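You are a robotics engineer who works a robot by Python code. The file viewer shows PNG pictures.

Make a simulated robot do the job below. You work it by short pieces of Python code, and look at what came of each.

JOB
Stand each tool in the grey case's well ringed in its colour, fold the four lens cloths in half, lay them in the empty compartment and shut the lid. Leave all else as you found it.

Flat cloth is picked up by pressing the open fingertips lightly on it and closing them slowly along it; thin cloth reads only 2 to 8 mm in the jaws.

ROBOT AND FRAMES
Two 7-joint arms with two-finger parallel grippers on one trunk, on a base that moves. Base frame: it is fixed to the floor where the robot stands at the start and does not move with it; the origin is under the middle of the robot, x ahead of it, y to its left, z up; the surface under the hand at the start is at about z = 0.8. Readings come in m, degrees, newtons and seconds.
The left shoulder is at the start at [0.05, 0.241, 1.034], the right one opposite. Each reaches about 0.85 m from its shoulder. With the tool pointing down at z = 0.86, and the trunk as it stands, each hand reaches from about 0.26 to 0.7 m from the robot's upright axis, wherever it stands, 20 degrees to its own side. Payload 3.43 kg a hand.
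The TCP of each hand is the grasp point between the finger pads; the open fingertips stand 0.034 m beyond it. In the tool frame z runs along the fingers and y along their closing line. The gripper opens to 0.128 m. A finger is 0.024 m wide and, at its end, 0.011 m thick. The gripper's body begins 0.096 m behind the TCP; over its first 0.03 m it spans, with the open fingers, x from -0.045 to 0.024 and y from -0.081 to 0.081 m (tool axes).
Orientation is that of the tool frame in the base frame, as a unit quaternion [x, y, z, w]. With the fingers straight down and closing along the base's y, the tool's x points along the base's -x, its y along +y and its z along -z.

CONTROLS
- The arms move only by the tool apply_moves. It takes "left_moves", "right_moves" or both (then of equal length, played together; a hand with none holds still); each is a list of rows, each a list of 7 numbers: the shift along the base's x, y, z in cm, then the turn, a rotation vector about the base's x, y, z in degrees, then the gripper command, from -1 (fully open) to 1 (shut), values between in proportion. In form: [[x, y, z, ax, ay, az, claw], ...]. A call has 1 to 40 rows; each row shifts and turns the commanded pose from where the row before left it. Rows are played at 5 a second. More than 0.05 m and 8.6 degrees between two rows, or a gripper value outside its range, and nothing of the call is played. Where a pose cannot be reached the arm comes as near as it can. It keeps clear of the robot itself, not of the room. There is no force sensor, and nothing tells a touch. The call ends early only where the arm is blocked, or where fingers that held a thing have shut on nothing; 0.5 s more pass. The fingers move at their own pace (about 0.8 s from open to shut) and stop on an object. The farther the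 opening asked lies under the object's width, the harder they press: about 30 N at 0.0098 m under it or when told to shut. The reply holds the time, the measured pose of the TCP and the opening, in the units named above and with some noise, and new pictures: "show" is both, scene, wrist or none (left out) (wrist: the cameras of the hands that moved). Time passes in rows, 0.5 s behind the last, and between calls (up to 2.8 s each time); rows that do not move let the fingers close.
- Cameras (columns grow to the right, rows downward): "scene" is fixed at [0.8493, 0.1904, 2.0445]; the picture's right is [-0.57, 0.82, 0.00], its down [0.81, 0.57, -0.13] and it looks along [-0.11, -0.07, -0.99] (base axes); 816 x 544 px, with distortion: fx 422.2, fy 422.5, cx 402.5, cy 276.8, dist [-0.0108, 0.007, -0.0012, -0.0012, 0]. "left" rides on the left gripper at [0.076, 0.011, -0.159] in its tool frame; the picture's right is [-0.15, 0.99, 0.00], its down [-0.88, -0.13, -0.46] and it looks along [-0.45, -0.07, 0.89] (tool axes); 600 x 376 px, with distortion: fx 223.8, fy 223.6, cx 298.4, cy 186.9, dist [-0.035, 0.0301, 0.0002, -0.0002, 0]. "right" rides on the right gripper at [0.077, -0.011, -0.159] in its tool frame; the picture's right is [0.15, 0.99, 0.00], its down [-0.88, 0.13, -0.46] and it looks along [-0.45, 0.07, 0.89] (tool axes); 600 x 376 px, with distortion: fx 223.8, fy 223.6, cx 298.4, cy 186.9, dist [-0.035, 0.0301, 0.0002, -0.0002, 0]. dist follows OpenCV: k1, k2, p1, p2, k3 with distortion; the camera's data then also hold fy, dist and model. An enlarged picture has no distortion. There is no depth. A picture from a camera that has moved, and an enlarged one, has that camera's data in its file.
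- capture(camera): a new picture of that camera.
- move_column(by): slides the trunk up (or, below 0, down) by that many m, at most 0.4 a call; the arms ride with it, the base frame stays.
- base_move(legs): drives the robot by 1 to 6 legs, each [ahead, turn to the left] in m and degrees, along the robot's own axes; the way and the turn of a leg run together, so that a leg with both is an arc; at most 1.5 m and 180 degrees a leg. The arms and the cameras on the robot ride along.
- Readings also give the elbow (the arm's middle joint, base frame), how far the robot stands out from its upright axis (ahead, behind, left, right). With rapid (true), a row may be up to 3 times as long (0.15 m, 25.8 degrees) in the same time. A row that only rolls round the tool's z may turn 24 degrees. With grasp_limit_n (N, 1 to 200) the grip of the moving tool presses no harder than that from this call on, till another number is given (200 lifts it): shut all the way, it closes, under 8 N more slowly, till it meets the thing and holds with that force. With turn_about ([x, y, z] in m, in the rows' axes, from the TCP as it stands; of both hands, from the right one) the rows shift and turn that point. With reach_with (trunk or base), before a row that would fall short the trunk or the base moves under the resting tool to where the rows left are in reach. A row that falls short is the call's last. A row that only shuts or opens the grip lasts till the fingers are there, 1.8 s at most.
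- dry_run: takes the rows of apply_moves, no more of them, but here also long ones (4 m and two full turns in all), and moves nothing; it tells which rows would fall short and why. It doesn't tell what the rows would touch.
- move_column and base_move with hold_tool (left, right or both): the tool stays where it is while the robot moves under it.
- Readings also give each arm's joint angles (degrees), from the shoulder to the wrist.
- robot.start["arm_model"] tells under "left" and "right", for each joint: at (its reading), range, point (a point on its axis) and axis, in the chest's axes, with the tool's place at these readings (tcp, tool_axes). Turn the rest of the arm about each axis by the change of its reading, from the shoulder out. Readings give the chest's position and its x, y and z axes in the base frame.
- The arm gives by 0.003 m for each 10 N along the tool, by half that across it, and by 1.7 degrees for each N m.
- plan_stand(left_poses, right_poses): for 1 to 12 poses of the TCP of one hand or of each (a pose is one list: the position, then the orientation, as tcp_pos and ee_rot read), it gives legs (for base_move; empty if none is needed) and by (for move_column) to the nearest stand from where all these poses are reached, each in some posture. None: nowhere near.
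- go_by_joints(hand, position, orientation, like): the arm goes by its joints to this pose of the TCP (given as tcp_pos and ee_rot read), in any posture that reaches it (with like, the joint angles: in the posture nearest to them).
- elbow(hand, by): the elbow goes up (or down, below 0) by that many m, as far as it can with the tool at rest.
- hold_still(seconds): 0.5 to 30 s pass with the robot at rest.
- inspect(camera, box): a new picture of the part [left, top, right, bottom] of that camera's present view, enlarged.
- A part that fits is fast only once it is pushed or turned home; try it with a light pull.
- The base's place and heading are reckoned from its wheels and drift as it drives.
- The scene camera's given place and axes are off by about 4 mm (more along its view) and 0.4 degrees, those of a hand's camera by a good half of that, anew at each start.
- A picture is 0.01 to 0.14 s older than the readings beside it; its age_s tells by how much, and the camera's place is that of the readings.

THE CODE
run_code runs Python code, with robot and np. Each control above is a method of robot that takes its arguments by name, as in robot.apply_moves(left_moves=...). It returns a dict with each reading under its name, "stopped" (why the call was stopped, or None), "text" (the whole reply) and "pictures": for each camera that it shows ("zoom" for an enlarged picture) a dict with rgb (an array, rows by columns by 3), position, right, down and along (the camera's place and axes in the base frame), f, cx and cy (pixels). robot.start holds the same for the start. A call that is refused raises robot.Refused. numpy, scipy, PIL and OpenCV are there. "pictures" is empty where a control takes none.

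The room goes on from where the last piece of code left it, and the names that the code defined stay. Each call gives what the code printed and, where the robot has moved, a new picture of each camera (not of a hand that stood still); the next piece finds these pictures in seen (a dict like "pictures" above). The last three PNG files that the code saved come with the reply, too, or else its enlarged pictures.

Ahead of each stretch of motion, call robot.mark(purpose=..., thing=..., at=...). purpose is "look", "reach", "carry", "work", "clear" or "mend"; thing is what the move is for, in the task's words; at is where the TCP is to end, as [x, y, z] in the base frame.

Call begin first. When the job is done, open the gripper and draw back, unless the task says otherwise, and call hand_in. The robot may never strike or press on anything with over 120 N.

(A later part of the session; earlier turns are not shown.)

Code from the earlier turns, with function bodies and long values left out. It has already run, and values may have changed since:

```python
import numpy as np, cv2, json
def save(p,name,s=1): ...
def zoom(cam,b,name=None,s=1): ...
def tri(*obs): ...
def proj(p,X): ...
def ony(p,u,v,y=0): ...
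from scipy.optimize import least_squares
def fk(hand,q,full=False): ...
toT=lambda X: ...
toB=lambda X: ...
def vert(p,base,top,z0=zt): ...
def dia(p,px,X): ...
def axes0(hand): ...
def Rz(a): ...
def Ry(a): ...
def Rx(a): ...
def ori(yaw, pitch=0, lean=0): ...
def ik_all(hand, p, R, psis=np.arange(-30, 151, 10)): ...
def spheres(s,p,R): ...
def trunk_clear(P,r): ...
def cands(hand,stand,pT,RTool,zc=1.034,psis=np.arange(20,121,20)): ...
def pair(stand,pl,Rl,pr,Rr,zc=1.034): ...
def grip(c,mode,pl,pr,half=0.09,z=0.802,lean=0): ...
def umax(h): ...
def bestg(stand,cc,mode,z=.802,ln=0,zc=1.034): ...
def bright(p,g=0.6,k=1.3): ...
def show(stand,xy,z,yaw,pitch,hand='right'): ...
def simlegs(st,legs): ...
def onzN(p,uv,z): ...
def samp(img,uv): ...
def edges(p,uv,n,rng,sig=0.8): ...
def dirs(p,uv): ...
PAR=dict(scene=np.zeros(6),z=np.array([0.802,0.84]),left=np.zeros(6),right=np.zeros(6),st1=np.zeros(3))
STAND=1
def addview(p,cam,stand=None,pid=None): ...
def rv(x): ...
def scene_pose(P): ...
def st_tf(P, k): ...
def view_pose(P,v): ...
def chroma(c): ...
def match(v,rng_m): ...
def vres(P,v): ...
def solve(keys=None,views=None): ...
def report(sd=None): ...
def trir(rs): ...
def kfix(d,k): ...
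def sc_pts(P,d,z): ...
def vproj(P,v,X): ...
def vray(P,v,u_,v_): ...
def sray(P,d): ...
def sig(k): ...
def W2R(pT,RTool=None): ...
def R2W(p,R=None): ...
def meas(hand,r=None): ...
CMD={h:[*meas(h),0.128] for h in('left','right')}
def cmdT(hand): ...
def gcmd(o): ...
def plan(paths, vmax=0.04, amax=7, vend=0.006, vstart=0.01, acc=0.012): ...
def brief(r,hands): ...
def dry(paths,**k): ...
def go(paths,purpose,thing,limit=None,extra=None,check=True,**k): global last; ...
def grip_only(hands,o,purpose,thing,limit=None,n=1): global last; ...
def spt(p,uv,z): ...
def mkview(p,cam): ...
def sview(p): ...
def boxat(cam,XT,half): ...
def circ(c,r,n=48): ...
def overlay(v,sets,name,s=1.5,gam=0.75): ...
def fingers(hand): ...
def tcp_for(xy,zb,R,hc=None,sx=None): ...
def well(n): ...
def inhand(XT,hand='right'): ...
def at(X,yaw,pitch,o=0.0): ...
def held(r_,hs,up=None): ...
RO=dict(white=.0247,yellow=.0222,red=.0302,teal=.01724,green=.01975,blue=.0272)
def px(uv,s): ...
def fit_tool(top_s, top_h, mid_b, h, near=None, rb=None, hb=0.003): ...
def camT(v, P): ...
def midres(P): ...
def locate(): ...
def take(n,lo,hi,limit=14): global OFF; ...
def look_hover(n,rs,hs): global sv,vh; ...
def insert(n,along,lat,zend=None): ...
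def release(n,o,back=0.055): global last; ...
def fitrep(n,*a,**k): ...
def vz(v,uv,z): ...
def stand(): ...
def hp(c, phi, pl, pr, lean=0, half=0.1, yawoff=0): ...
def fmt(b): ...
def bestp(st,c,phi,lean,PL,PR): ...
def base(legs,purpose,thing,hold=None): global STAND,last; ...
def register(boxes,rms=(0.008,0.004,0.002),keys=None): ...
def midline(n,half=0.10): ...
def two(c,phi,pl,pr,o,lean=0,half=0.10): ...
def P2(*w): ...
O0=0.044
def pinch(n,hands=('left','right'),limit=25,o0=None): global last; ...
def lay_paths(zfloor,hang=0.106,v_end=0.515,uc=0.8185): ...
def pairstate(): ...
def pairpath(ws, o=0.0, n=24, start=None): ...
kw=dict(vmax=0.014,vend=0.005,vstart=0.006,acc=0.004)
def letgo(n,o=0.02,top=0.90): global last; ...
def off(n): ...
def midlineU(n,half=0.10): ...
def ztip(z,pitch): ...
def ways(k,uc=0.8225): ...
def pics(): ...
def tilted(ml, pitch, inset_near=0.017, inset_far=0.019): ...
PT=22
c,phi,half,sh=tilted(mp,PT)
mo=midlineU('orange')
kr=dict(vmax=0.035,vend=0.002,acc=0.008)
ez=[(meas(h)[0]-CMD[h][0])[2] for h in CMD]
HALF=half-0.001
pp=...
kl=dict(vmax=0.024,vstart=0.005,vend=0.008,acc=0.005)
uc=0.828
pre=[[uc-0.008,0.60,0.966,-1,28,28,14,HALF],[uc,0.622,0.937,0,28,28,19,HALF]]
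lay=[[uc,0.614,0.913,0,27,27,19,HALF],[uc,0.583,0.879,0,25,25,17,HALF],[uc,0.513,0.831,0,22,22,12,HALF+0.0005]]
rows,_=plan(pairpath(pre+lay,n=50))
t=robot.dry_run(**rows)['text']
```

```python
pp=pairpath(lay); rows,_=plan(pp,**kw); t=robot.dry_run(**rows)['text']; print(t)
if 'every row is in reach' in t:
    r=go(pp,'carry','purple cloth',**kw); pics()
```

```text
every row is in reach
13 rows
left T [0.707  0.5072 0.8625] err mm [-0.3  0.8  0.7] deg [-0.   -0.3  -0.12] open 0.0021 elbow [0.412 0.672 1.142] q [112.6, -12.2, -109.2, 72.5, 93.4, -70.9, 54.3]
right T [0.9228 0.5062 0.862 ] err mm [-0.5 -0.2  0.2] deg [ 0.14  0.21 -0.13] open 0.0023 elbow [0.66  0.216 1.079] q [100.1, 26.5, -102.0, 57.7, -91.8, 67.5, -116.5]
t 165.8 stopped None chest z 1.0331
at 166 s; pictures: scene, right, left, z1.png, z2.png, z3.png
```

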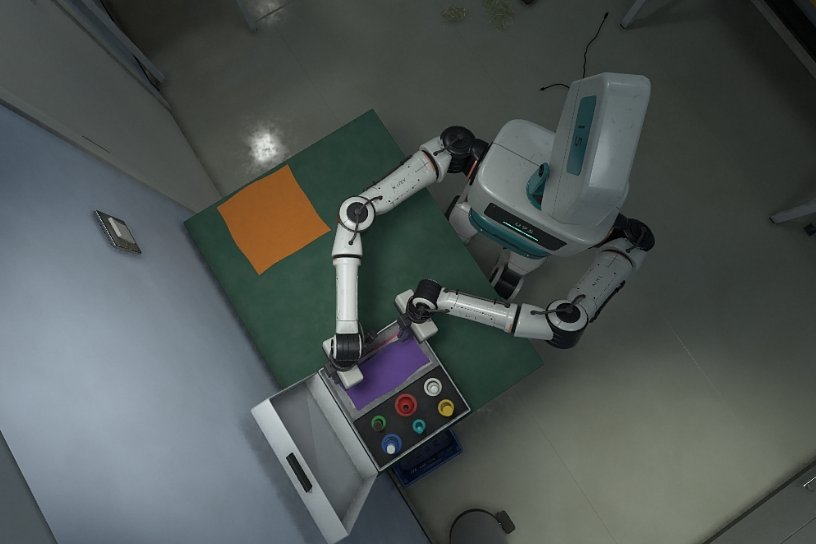

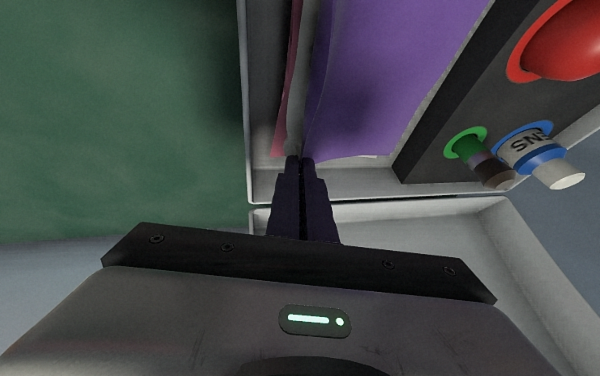

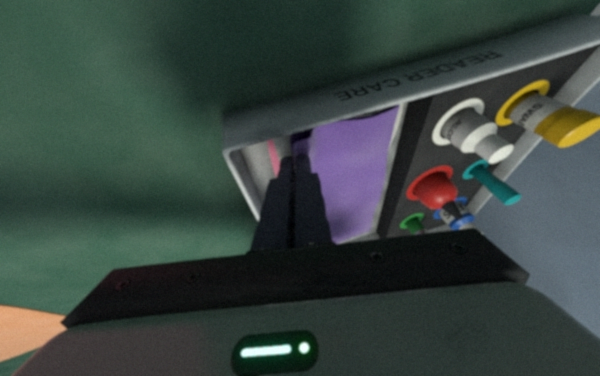

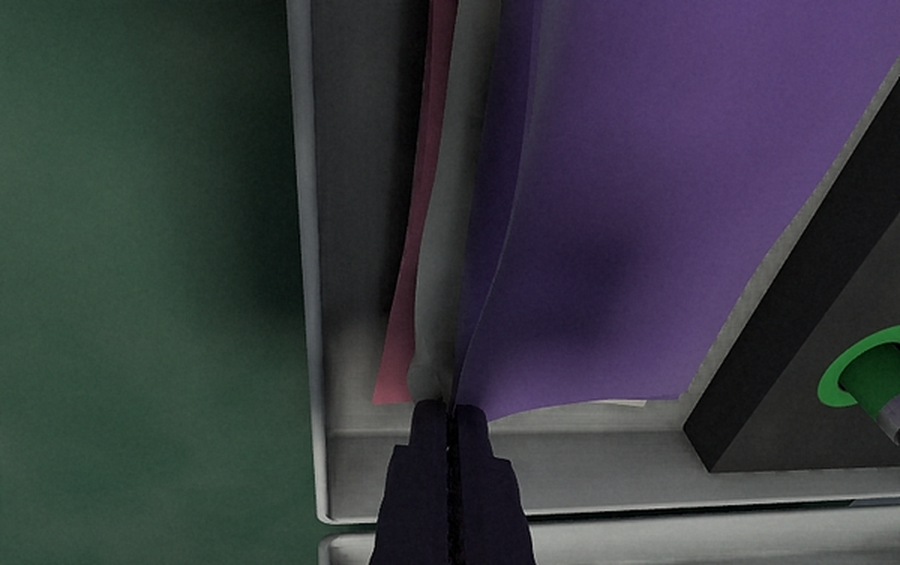

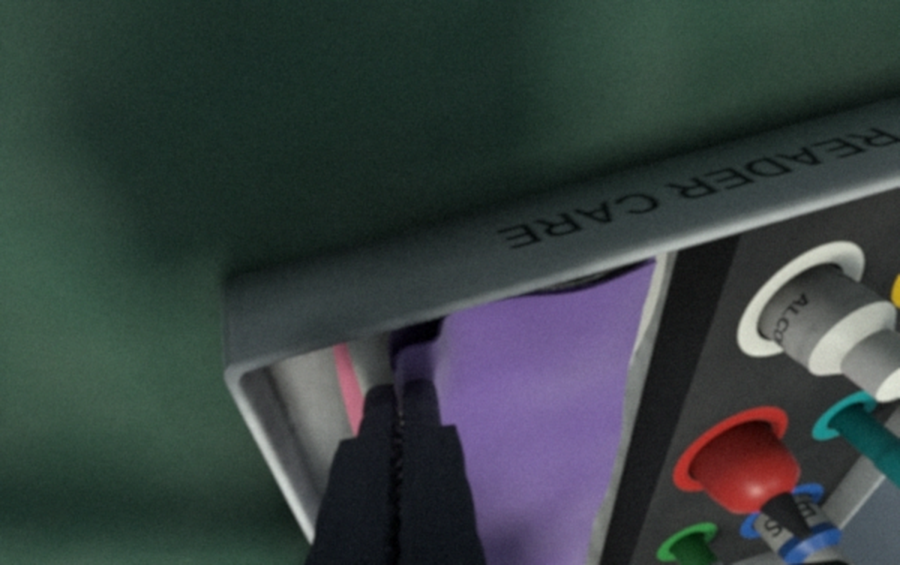

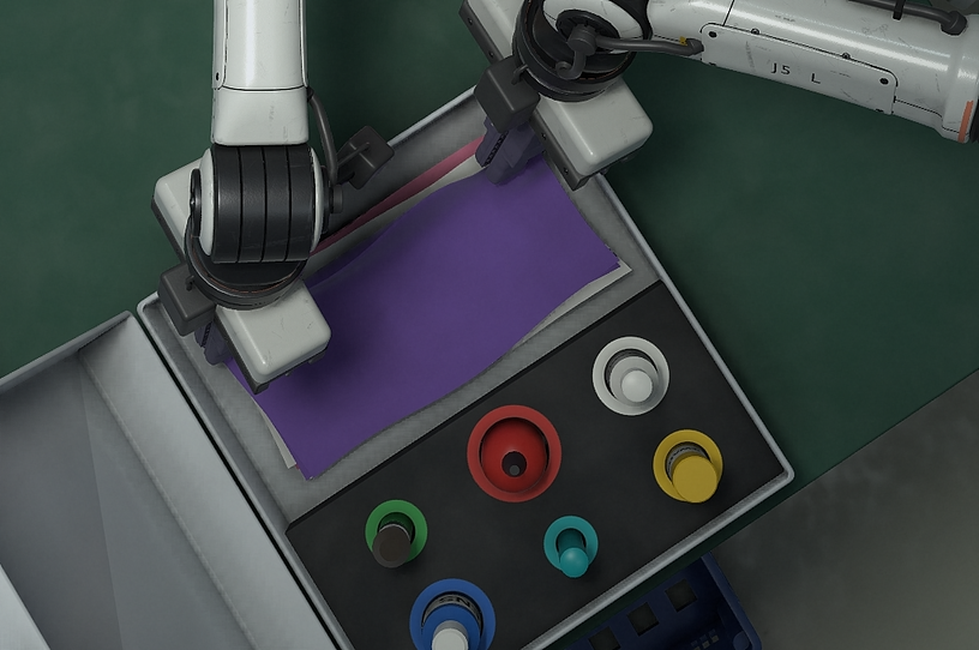

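```python
letgo('purple',top=0.905)
```

```text
every row is in reach
left T [0.7011 0.4891 0.9358] err mm [ 0.4 -0.1  0.2] deg [ 0.1  -0.15  0.06] open 0.0202 elbow [0.395 0.681 1.175] q [118.9, -9.1, -102.6, 74.1, 97.9, -72.6, 53.6]
right T [0.9167 0.4892 0.9366] err mm [ 0.1 -0.1  1. ] deg [-0.01 -0.17  0.03] open 0.0203 elbow [0.651 0.214 1.118] q [108.2, 26.1, -102.3, 59.4, -92.8, 76.8, -116.8]
t 168.4 stopped None chest z 1.0322
at 168 s; pictures: scene, right, left, z1.png, z2.png, z3.png
```

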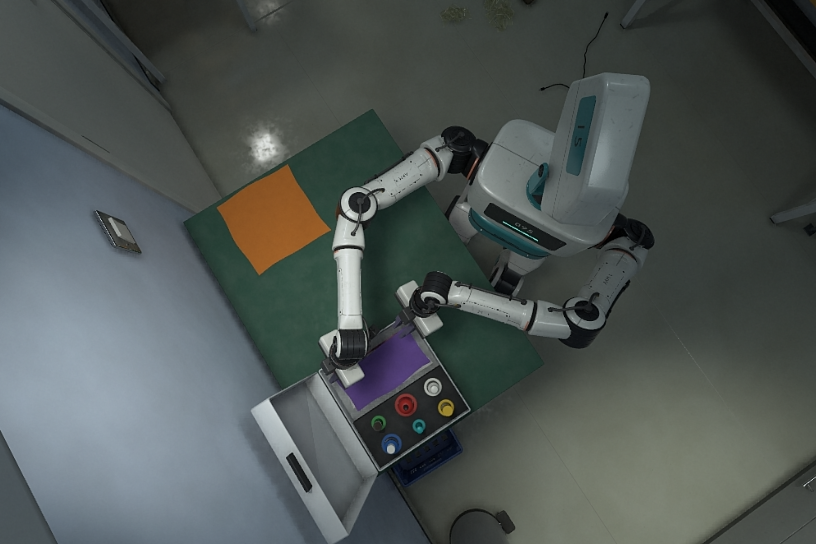

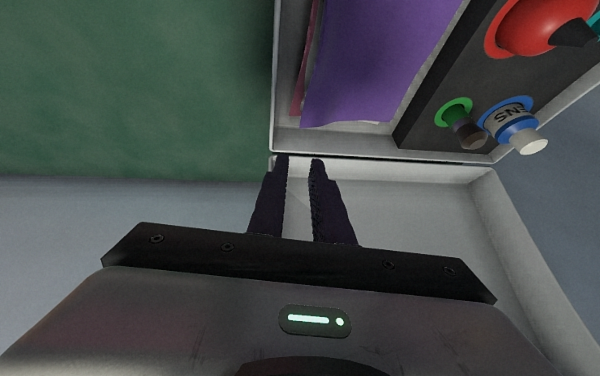

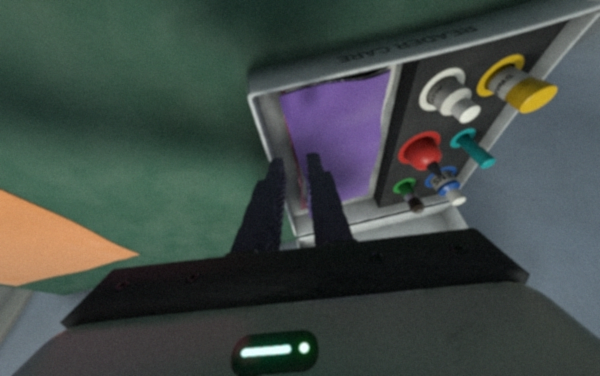

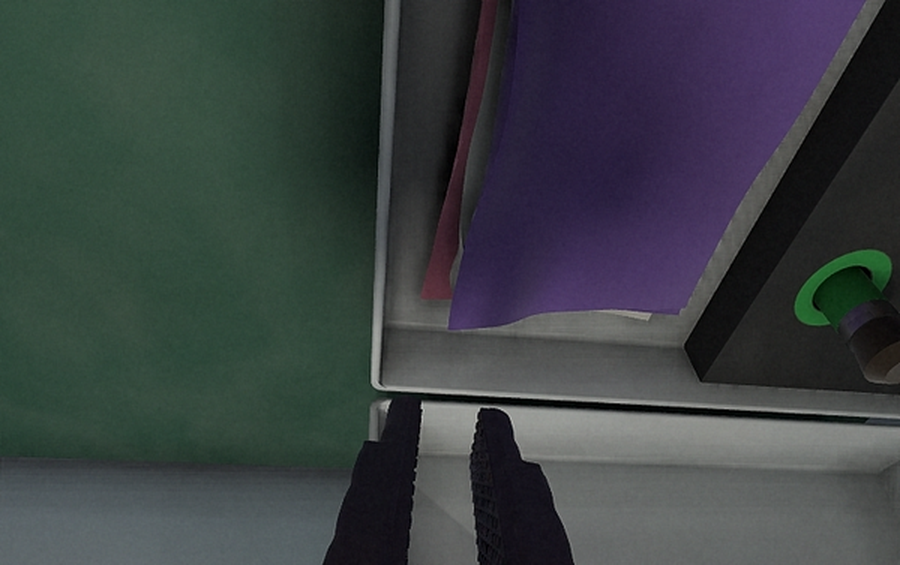

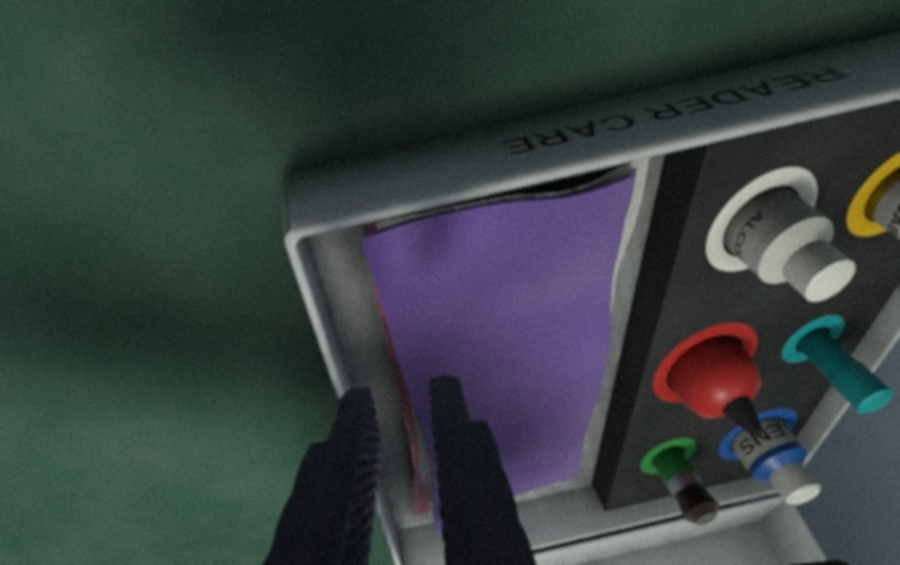

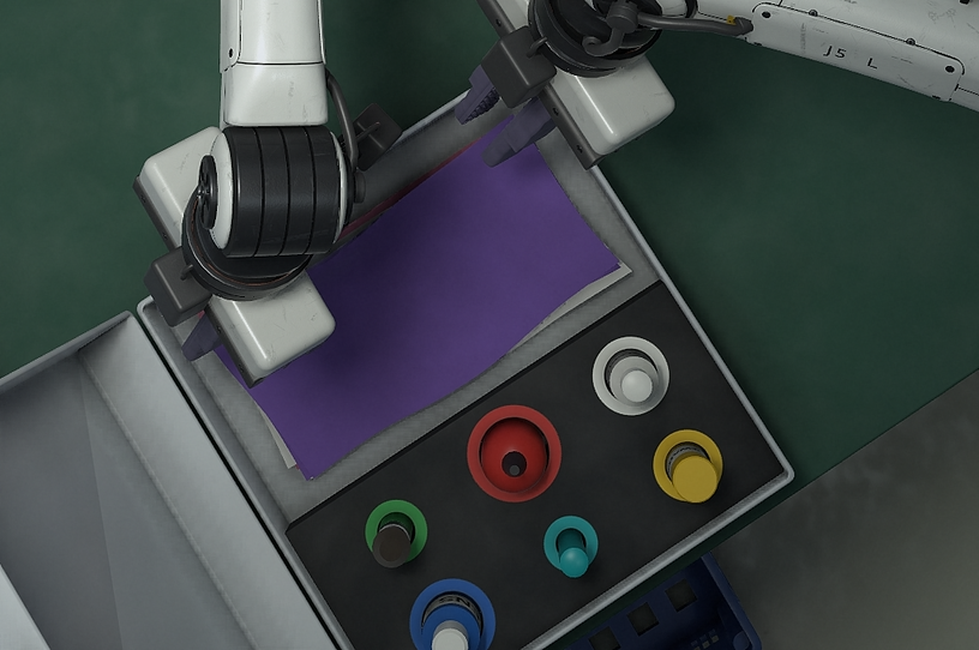

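```python
s_0=np.array(stand()); goal=np.array([0.224,0.118,4.0])
f=lambda x:(simlegs(s_0,[[-0.35,6],[0,x[0]],[x[1],x[2]]])-goal)*[1,1,0.01]
x=least_squares(f,[-60,.3,30]).x; legs=[[-0.35,6],[0,float(x[0])],[float(x[1]),float(x[2])]]; print(legs)
base(legs,'reach','orange cloth')
register([('right',[0,0,330,250]),('right',[270,0,600,250]),('left',[0,0,330,260]),('left',[270,0,600,260])],rms=(0.02,0.008,0.004,0.002))
print(pairstate())
```

```text
[[-0.35, 6], [0, -65.59737577297633], [0.34293319350506474, 35.67454800502646]]
None stand [0.225 0.121 3.223] planned [0.224 0.118 4.   ]
left T [0.7291 0.0108 0.9359] err mm [0. 0. 0.] deg [0. 0. 0.] open 0.0202 elbow [0.532 0.313 1.175] q [118.9, -9.0, -102.5, 74.3, 97.8, -72.7, 53.7]
right T [ 0.9258 -0.0799  0.9358] err mm [0. 0. 0.] deg [0. 0. 0.] open 0.0203 elbow [ 0.57  -0.218  1.117] q [108.0, 25.9, -102.2, 59.0, -92.8, 76.7, -117.0]
t 175.6 stopped None chest z 1.0322
st [ 0.1542 -1.2751  3.3   ] +- [0.7889 0.3521 1.3575] [('right', 24, 0.08), ('right', 37, 0.1), ('left', 52, 0.15), ('left', 63, 0.15)]
stand [0.224 0.114 2.789]
[  0.8396  -0.0489   0.9053 -25.1864  25.1514  25.0499   7.03     0.1083]
at 176 s; pictures: scene, right, left, 271_zoom.png, 272_zoom.png, 273_zoom.png
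```

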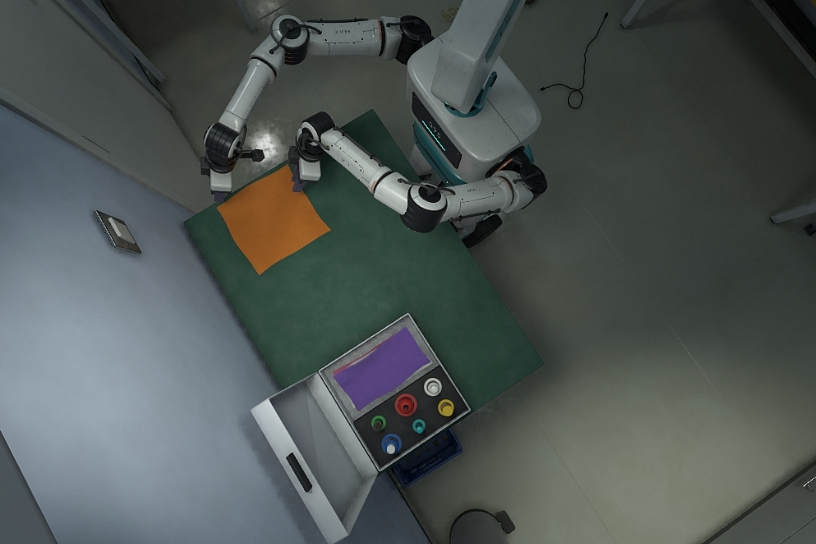

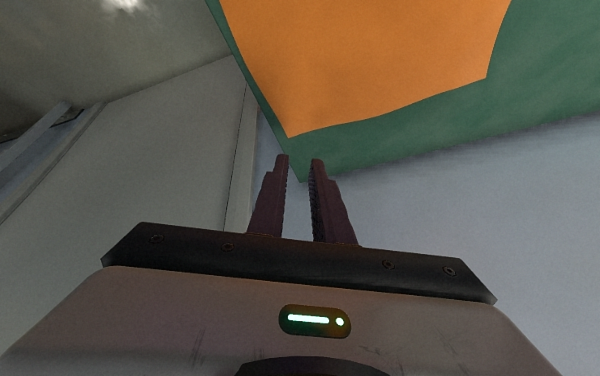

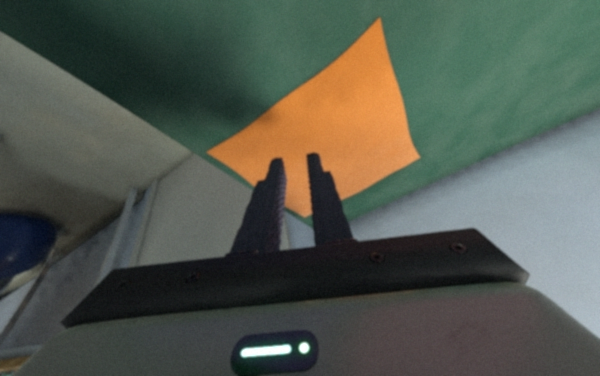

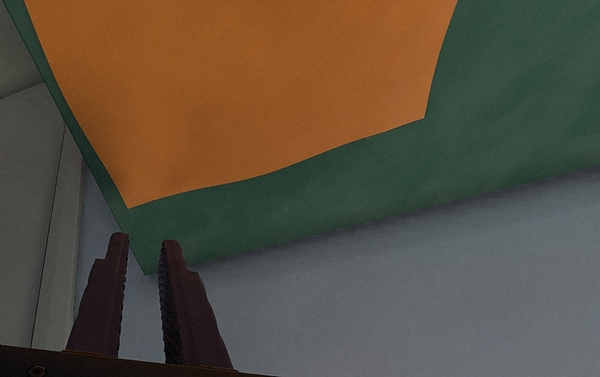

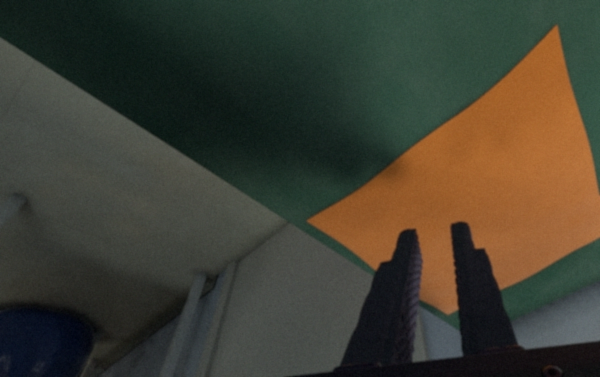

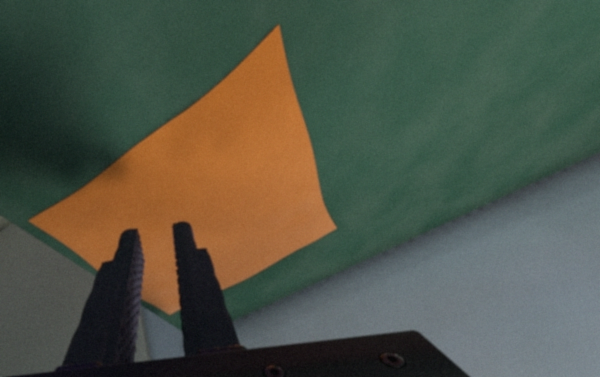

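```python
PT=29; c,phi,half,sh=tilted(mo,PT); print(c,phi,half,sh)
down=[[*c,ztip(0.822,PT),phi,PT,PT,0,half],[*c,ztip(0.7995,PT),phi,PT,PT,0,half]]
up=[[c[0]-0.004,c[1]+0.003,0.875,phi,PT,PT,0,half-0.001],[0.83,0.03,0.976,-16,PT,PT,3,half-0.001]]
rows,_=plan(pairpath(down+up,o=O0,n=60)); t=robot.dry_run(**rows)['text']; print(t)
if 'every row is in reach' in t:
    r=go(pairpath(down,o=O0),'reach','orange cloth',vmax=0.03,vend=0.002,acc=0.008)
    ez=[(meas(h)[0]-CMD[h][0])[2] for h in CMD]; print(ez)
    if min(ez)>0.0007: pinch('orange')
    save(zoom('right',[150,60,450,220]),'z1.png',1.5); save(zoom('left',[150,60,450,220]),'z2.png',1.5); save(zoom('scene',[200,150,350,290]),'z3.png',1.2)
```

```text
[0.8726 0.0034] -0.00046263186839319077 0.1086390242475301 0.009495436485672753
every row is in reach
9 rows
left T [0.7485 0.0036 0.8371] err mm [1.  0.2 2. ] deg [ 0.03 -0.06 -0.05] open 0.0441 elbow [0.544 0.276 1.132] q [111.3, -14.5, -113.1, 73.1, 88.7, -66.3, 86.9]
right T [0.9653 0.0042 0.837 ] err mm [0.6 0.8 1.9] deg [-0.05 -0.08 -0.18] open 0.0443 elbow [ 0.594 -0.151  1.059] q [95.9, 11.4, -102.7, 44.5, -96.0, 62.9, -139.9]
t 177.7 stopped None chest z 1.0318
[np.float64(0.0020452145143043943), np.float64(0.0019452145143044053)]
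left T [0.7482 0.0029 0.8371] err mm [ 0.7 -0.5  2. ] deg [ 0.07 -0.02  0.22] open 0.0022 elbow [0.545 0.275 1.131] q [111.2, -14.7, -112.9, 72.7, 88.8, -66.7, 86.8]
right T [0.965  0.004  0.8369] err mm [0.3 0.6 1.8] deg [ 0.12 -0.27  0.21] open 0.0023 elbow [ 0.594 -0.153  1.059] q [95.9, 11.9, -102.6, 45.3, -96.1, 62.6, -139.9]
t 181.9 stopped None chest z 1.0316
at 182 s; pictures: scene, right, left, z1.png, z2.png, z3.png
```

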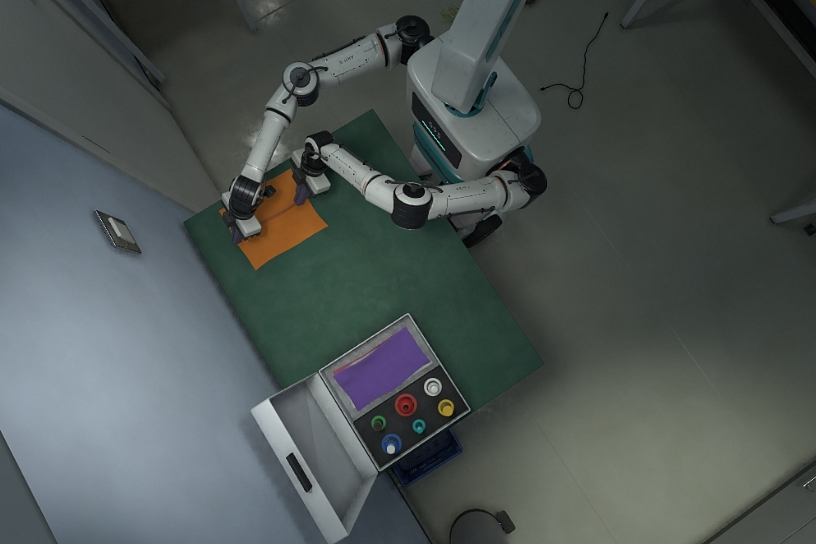

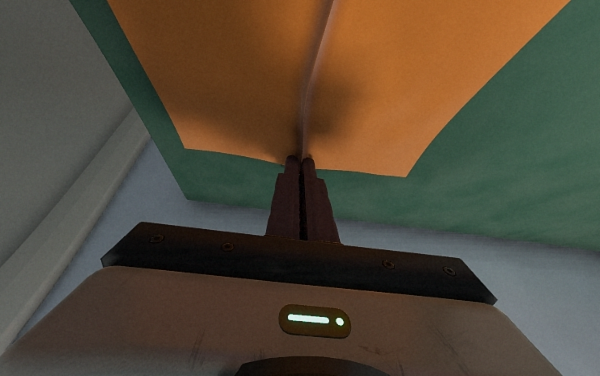

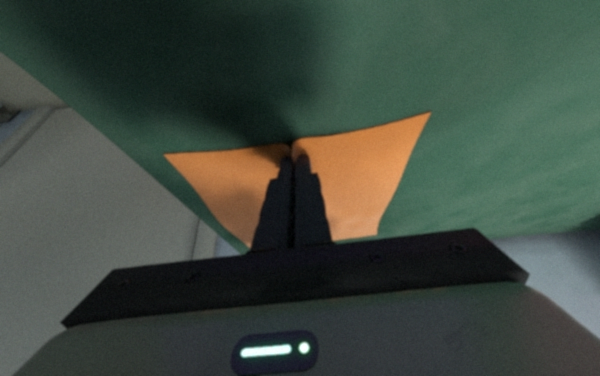

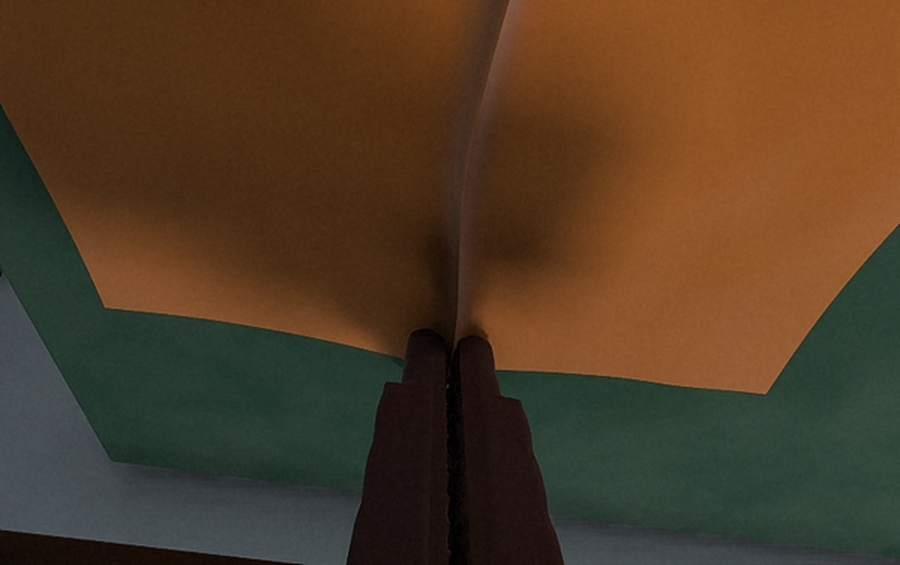

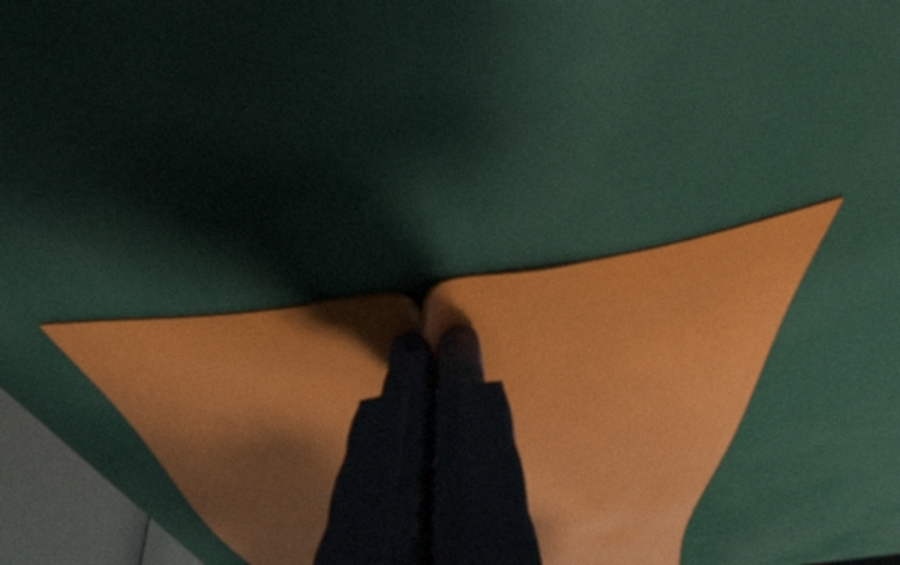

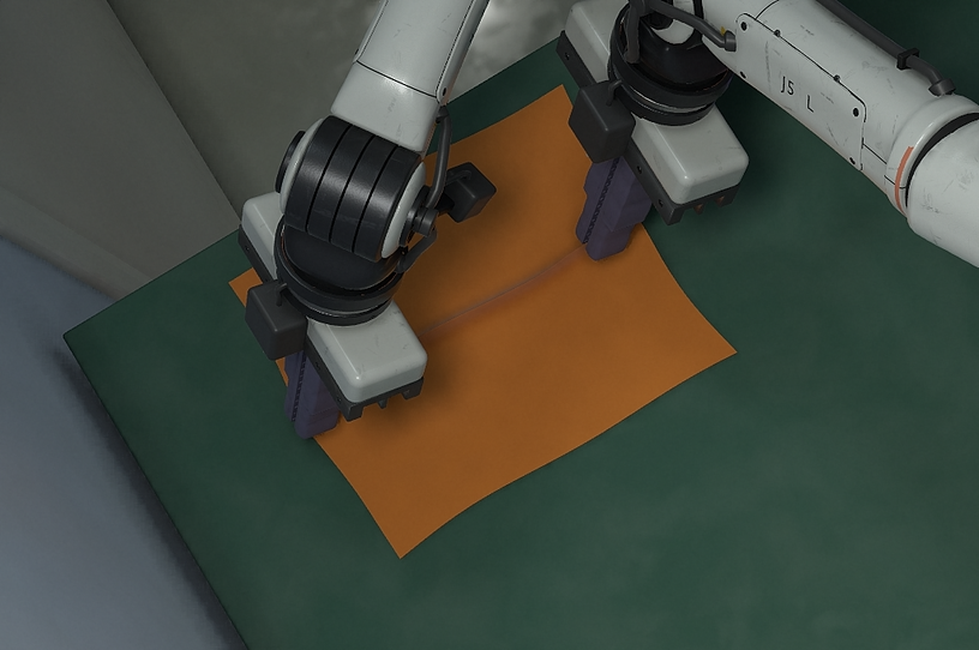

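```python
off('orange'); HALF=half-0.001
pp=pairpath(up); kl=dict(vmax=0.022,vstart=0.005,vend=0.008,acc=0.005)
rows,_=plan(pp,**kl); t=robot.dry_run(**rows)['text']; print(t)
if 'every row is in reach' in t:
    r=go(pp,'work','orange cloth',**kl)
    save(zoom('right',[150,0,450,220]),'z1.png',1.5); save(zoom('left',[150,30,450,230]),'z2.png',1.5); save(zoom('scene',[190,130,350,280]),'z3.png',1.2)
```

```text
every row is in reach
12 rows
left T [0.7108 0.0622 1.0061] err mm [ 0.5 -0.6  0.4] deg [ 0.2  -0.04  0.04] open 0.0022 elbow [0.512 0.371 1.216] q [127.0, 3.8, -98.8, 87.0, 99.9, -76.0, 63.8]
right T [0.9177 0.003  1.0062] err mm [ 0.5 -0.3  0.5] deg [-0.2   0.07  0.19] open 0.0023 elbow [ 0.572 -0.155  1.149] q [113.0, 12.0, -99.4, 50.4, -92.6, 82.6, -122.9]
t 184.8 stopped None chest z 1.0317
at 186 s; pictures: scene, right, left, z1.png, z2.png, z3.png
```

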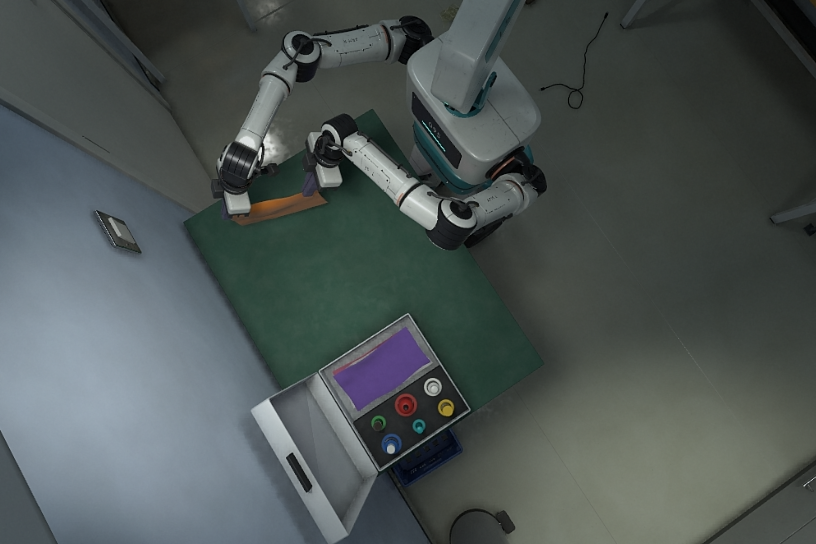

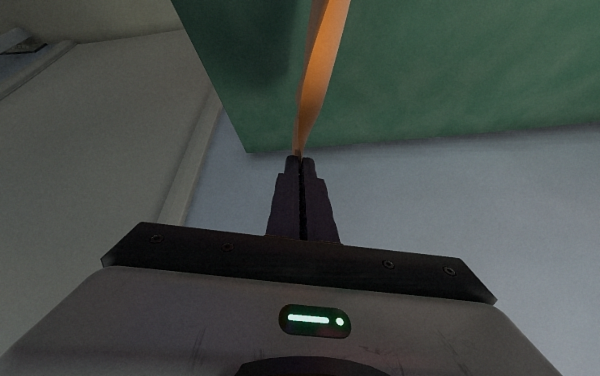

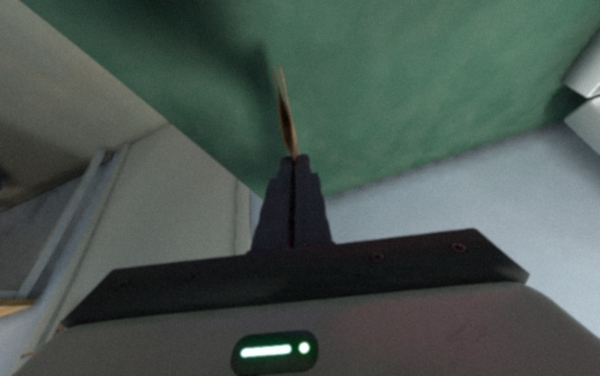

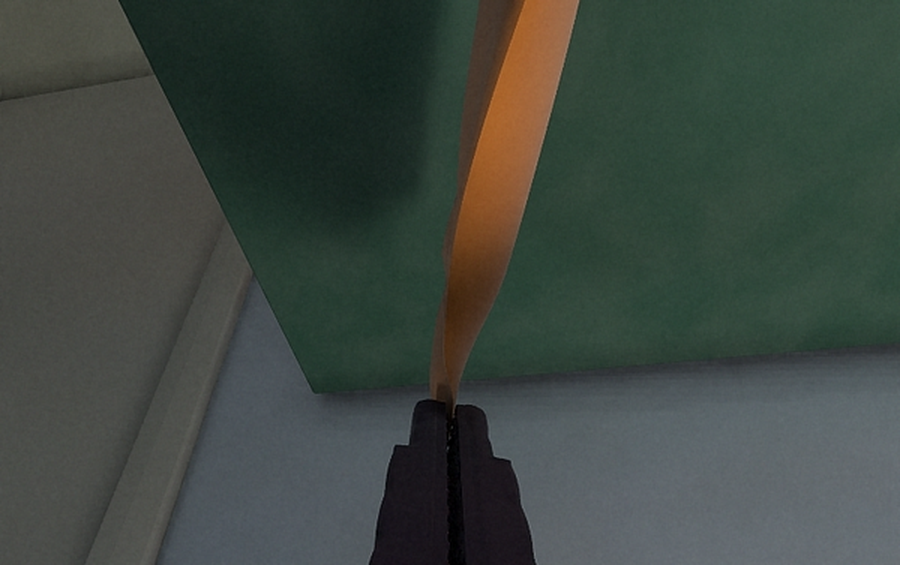

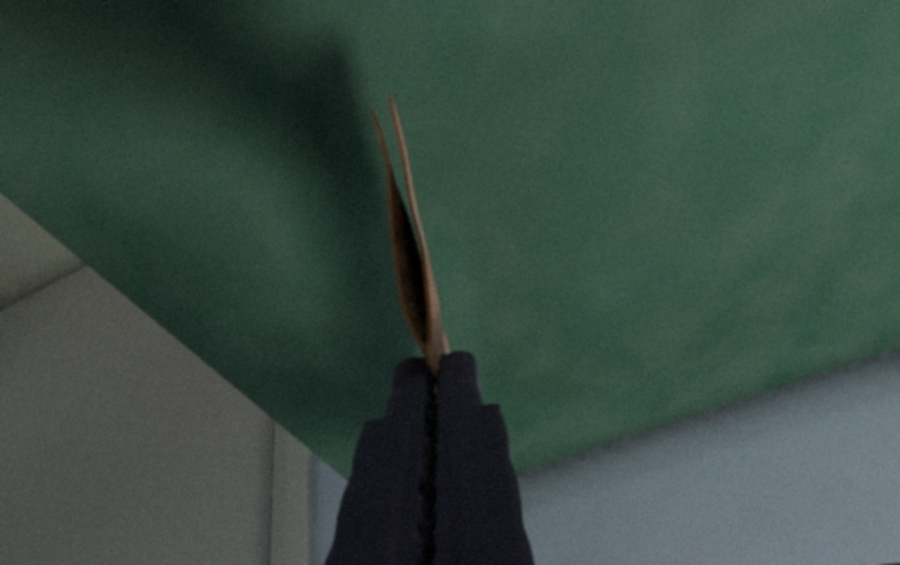

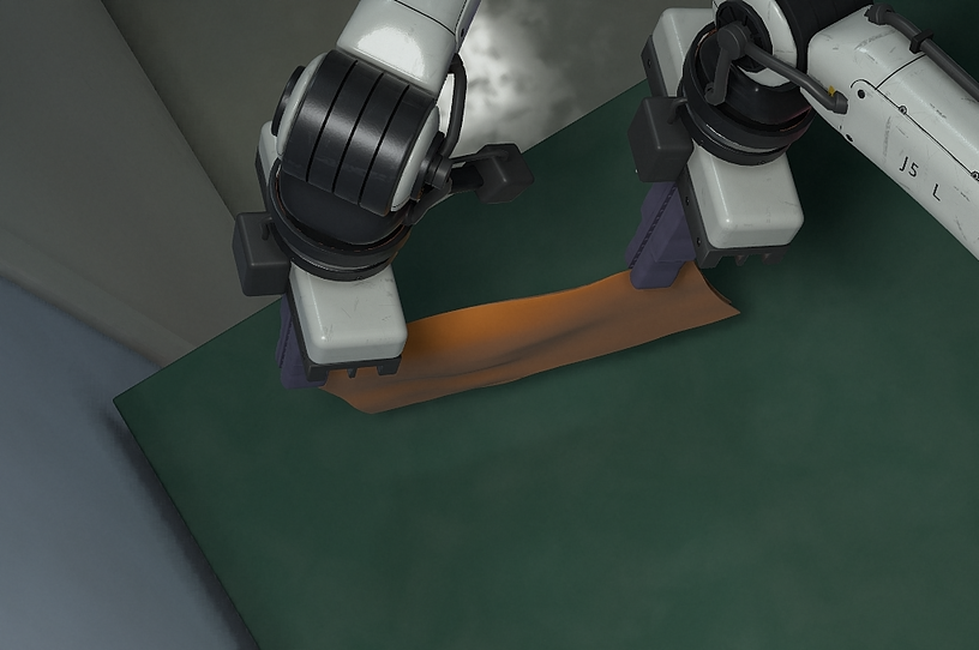

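```python
s_0=np.array(stand()); goal=np.array([0.196,0.379,28.3])
f=lambda x:(simlegs(s_0,[[-x[0],-34],[0,x[1]],[x[2],-6]])-goal)*[1,1,0.01]
x=least_squares(f,[.3,60,.3]).x; legs=[[-float(x[0]),-34],[0,float(x[1])],[float(x[2]),-6]]; print(legs)
base(legs,'carry','orange cloth')
# the rings are the only landmarks left: seed the drift from a ring centre, then fit
pz=zoom('left',[270,0,600,260],'z1',1.5); vz_=mkview(pz,'left')
overlay(vz_,[(circ(well(k),RO[k],24),(255,0,255)) for k in RO],'z1')
pr_z=zoom('right',[300,0,600,190]); overlay(mkview(pr_z,'right'),[(circ(well(k),RO[k],24),(255,0,255)) for k in RO],'z2')
```

```text
[[-0.34262667045120665, -34], [0, 65.510923897363], [0.350180829113335, -6]]
None stand [ 0.191  0.38  29.989] planned [ 0.196  0.379 28.3  ]
left T [0.6475 0.5573 1.0061] err mm [0. 0. 0.] deg [0. 0. 0.] open 0.0021 elbow [0.329 0.741 1.215] q [126.8, 4.0, -98.7, 87.1, 99.8, -76.0, 63.9]
right T [0.8586 0.5988 1.0057] err mm [0. 0. 0.] deg [0. 0. 0.] open 0.0023 elbow [0.625 0.299 1.148] q [112.9, 12.3, -99.3, 50.7, -92.5, 82.5, -122.8]
t 192.9 stopped None chest z 1.0316
at 193 s; pictures: scene, right, left, z1.png, z2.png
```

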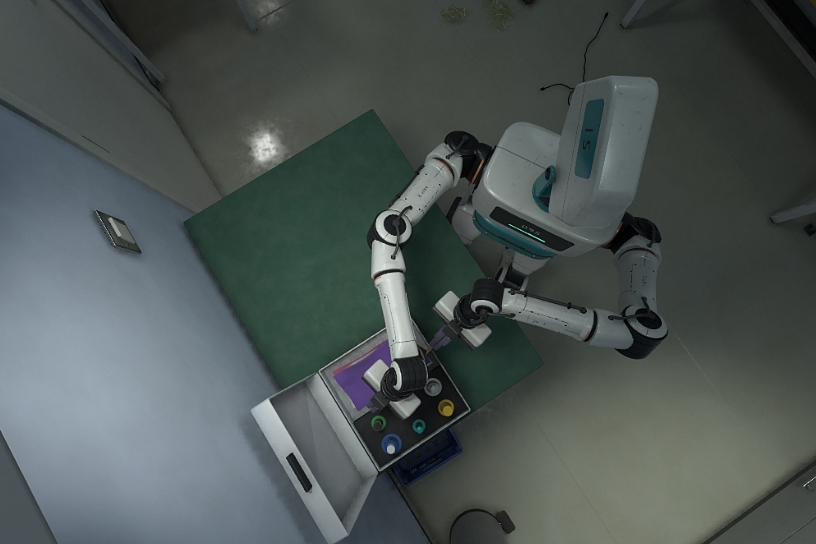

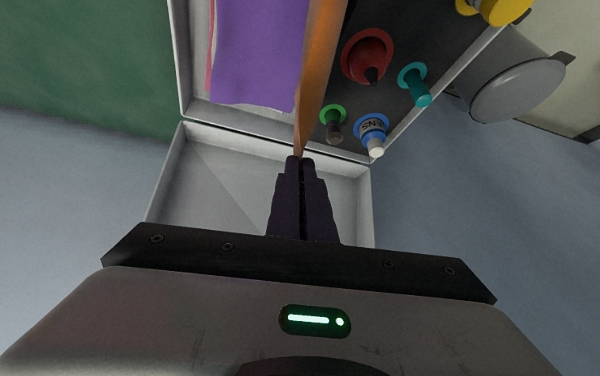

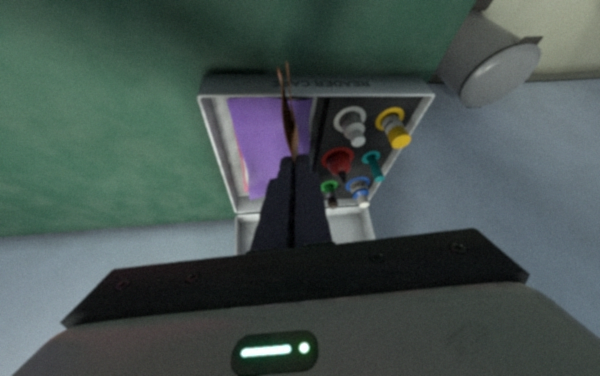

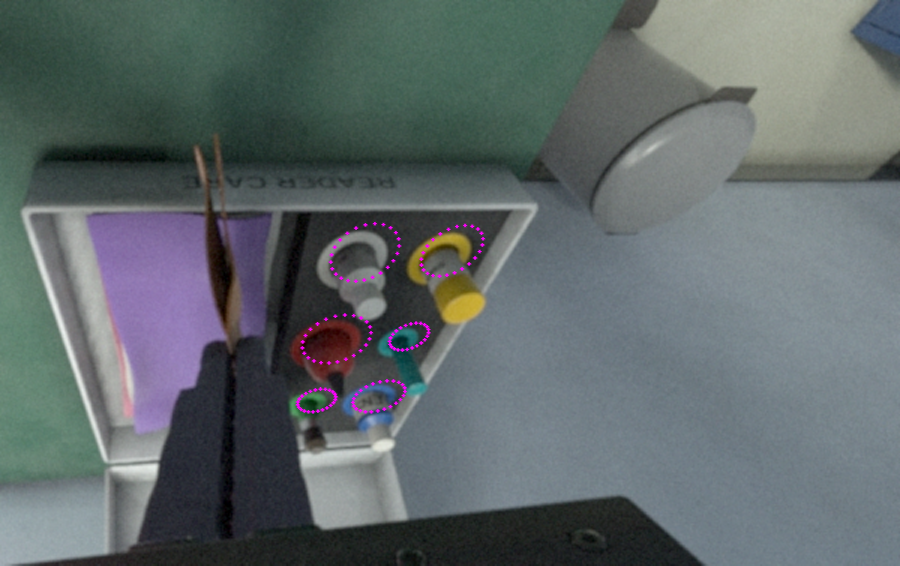

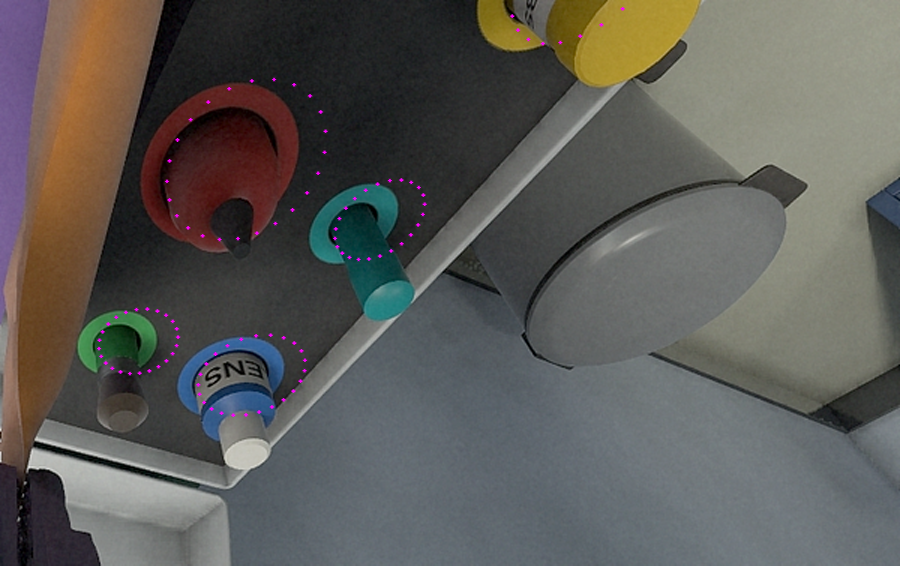

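```python
vr_=mkview(pr_z,'right'); k_='st%d'%STAND
obs=[(vr_,'green',(117,342)),(vr_,'teal',(354,223)),(vr_,'red',(220,164)),(vr_,'blue',(231,378)),(vz_,'white',(353,260)),(vz_,'yellow',(440,259))]
def f(x):
    P=dict(PAR); P[k_]=x; return np.concatenate([vproj(P,v,toB(well(n)))[0][0]-px(uv,1.5) for v,n,uv in obs]+[(x-PAR[k_])*[0,0,50]])
s=least_squares(f,PAR[k_]); PAR[k_]=s.x; print(s.x*1000,s.fun.round(1))
register([('right',[300,0,600,190]),('left',[280,80,440,220])],rms=(0.0025,0.002))
print(pairstate())
uc=0.8275
pre=[[uc-0.008,0.60,0.97,1,29,29,12,HALF],[uc,0.620,0.942,0,29,29,18,HALF]]
lay=[[uc,0.612,0.919,0,29,29,18,HALF],[uc,0.581,0.885,0,28,28,17,HALF],[uc,0.512,0.838,0,27,27,12,HALF+0.0005]]
rows,_=plan(pairpath(pre+lay,n=50)); t=robot.dry_run(**rows)['text']; print(t)
if 'every row is in reach' in t:
    r=go(pairpath(pre),'carry','orange cloth',vmax=0.025,vend=0.005,vstart=0.007,acc=0.005); pics()
```

```text
[ 2.0707  5.5057 16.0307] [-0.  -0.2  0.4 -0.   0.   1.7 -0.8 -0.2 -0.1 -1.7 -0.5 -1.8  0.   0.   0.6]
st [-0.7334  7.7677  8.6715] +- [0.3988 0.426  1.1554] [('right', 123, 0.05), ('left', 168, 0.26)]
stand [ 0.188  0.386 30.297]
[ 0.7641  0.5914  0.9762 11.4906 28.9227 28.8982  3.1469  0.1076]
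every row is in reach
8 rows
left T [0.7032 0.6112 0.9697] err mm [-0.1  0.4 -0.6] deg [ 0.17 -0.07  0.16] open 0.0021 elbow [0.353 0.732 1.188] q [121.3, -1.4, -105.4, 76.6, 91.1, -74.0, 43.3]
right T [0.9187 0.6115 0.9704] err mm [0.1 0.6 0.1] deg [-0.08 -0.21  0.22] open 0.0022 elbow [0.635 0.304 1.115] q [106.2, 14.0, -97.8, 42.7, -93.8, 69.7, -114.7]
t 195.5 stopped None chest z 1.0319
at 196 s; pictures: scene, right, left, z1.png, z2.png, z3.png
```

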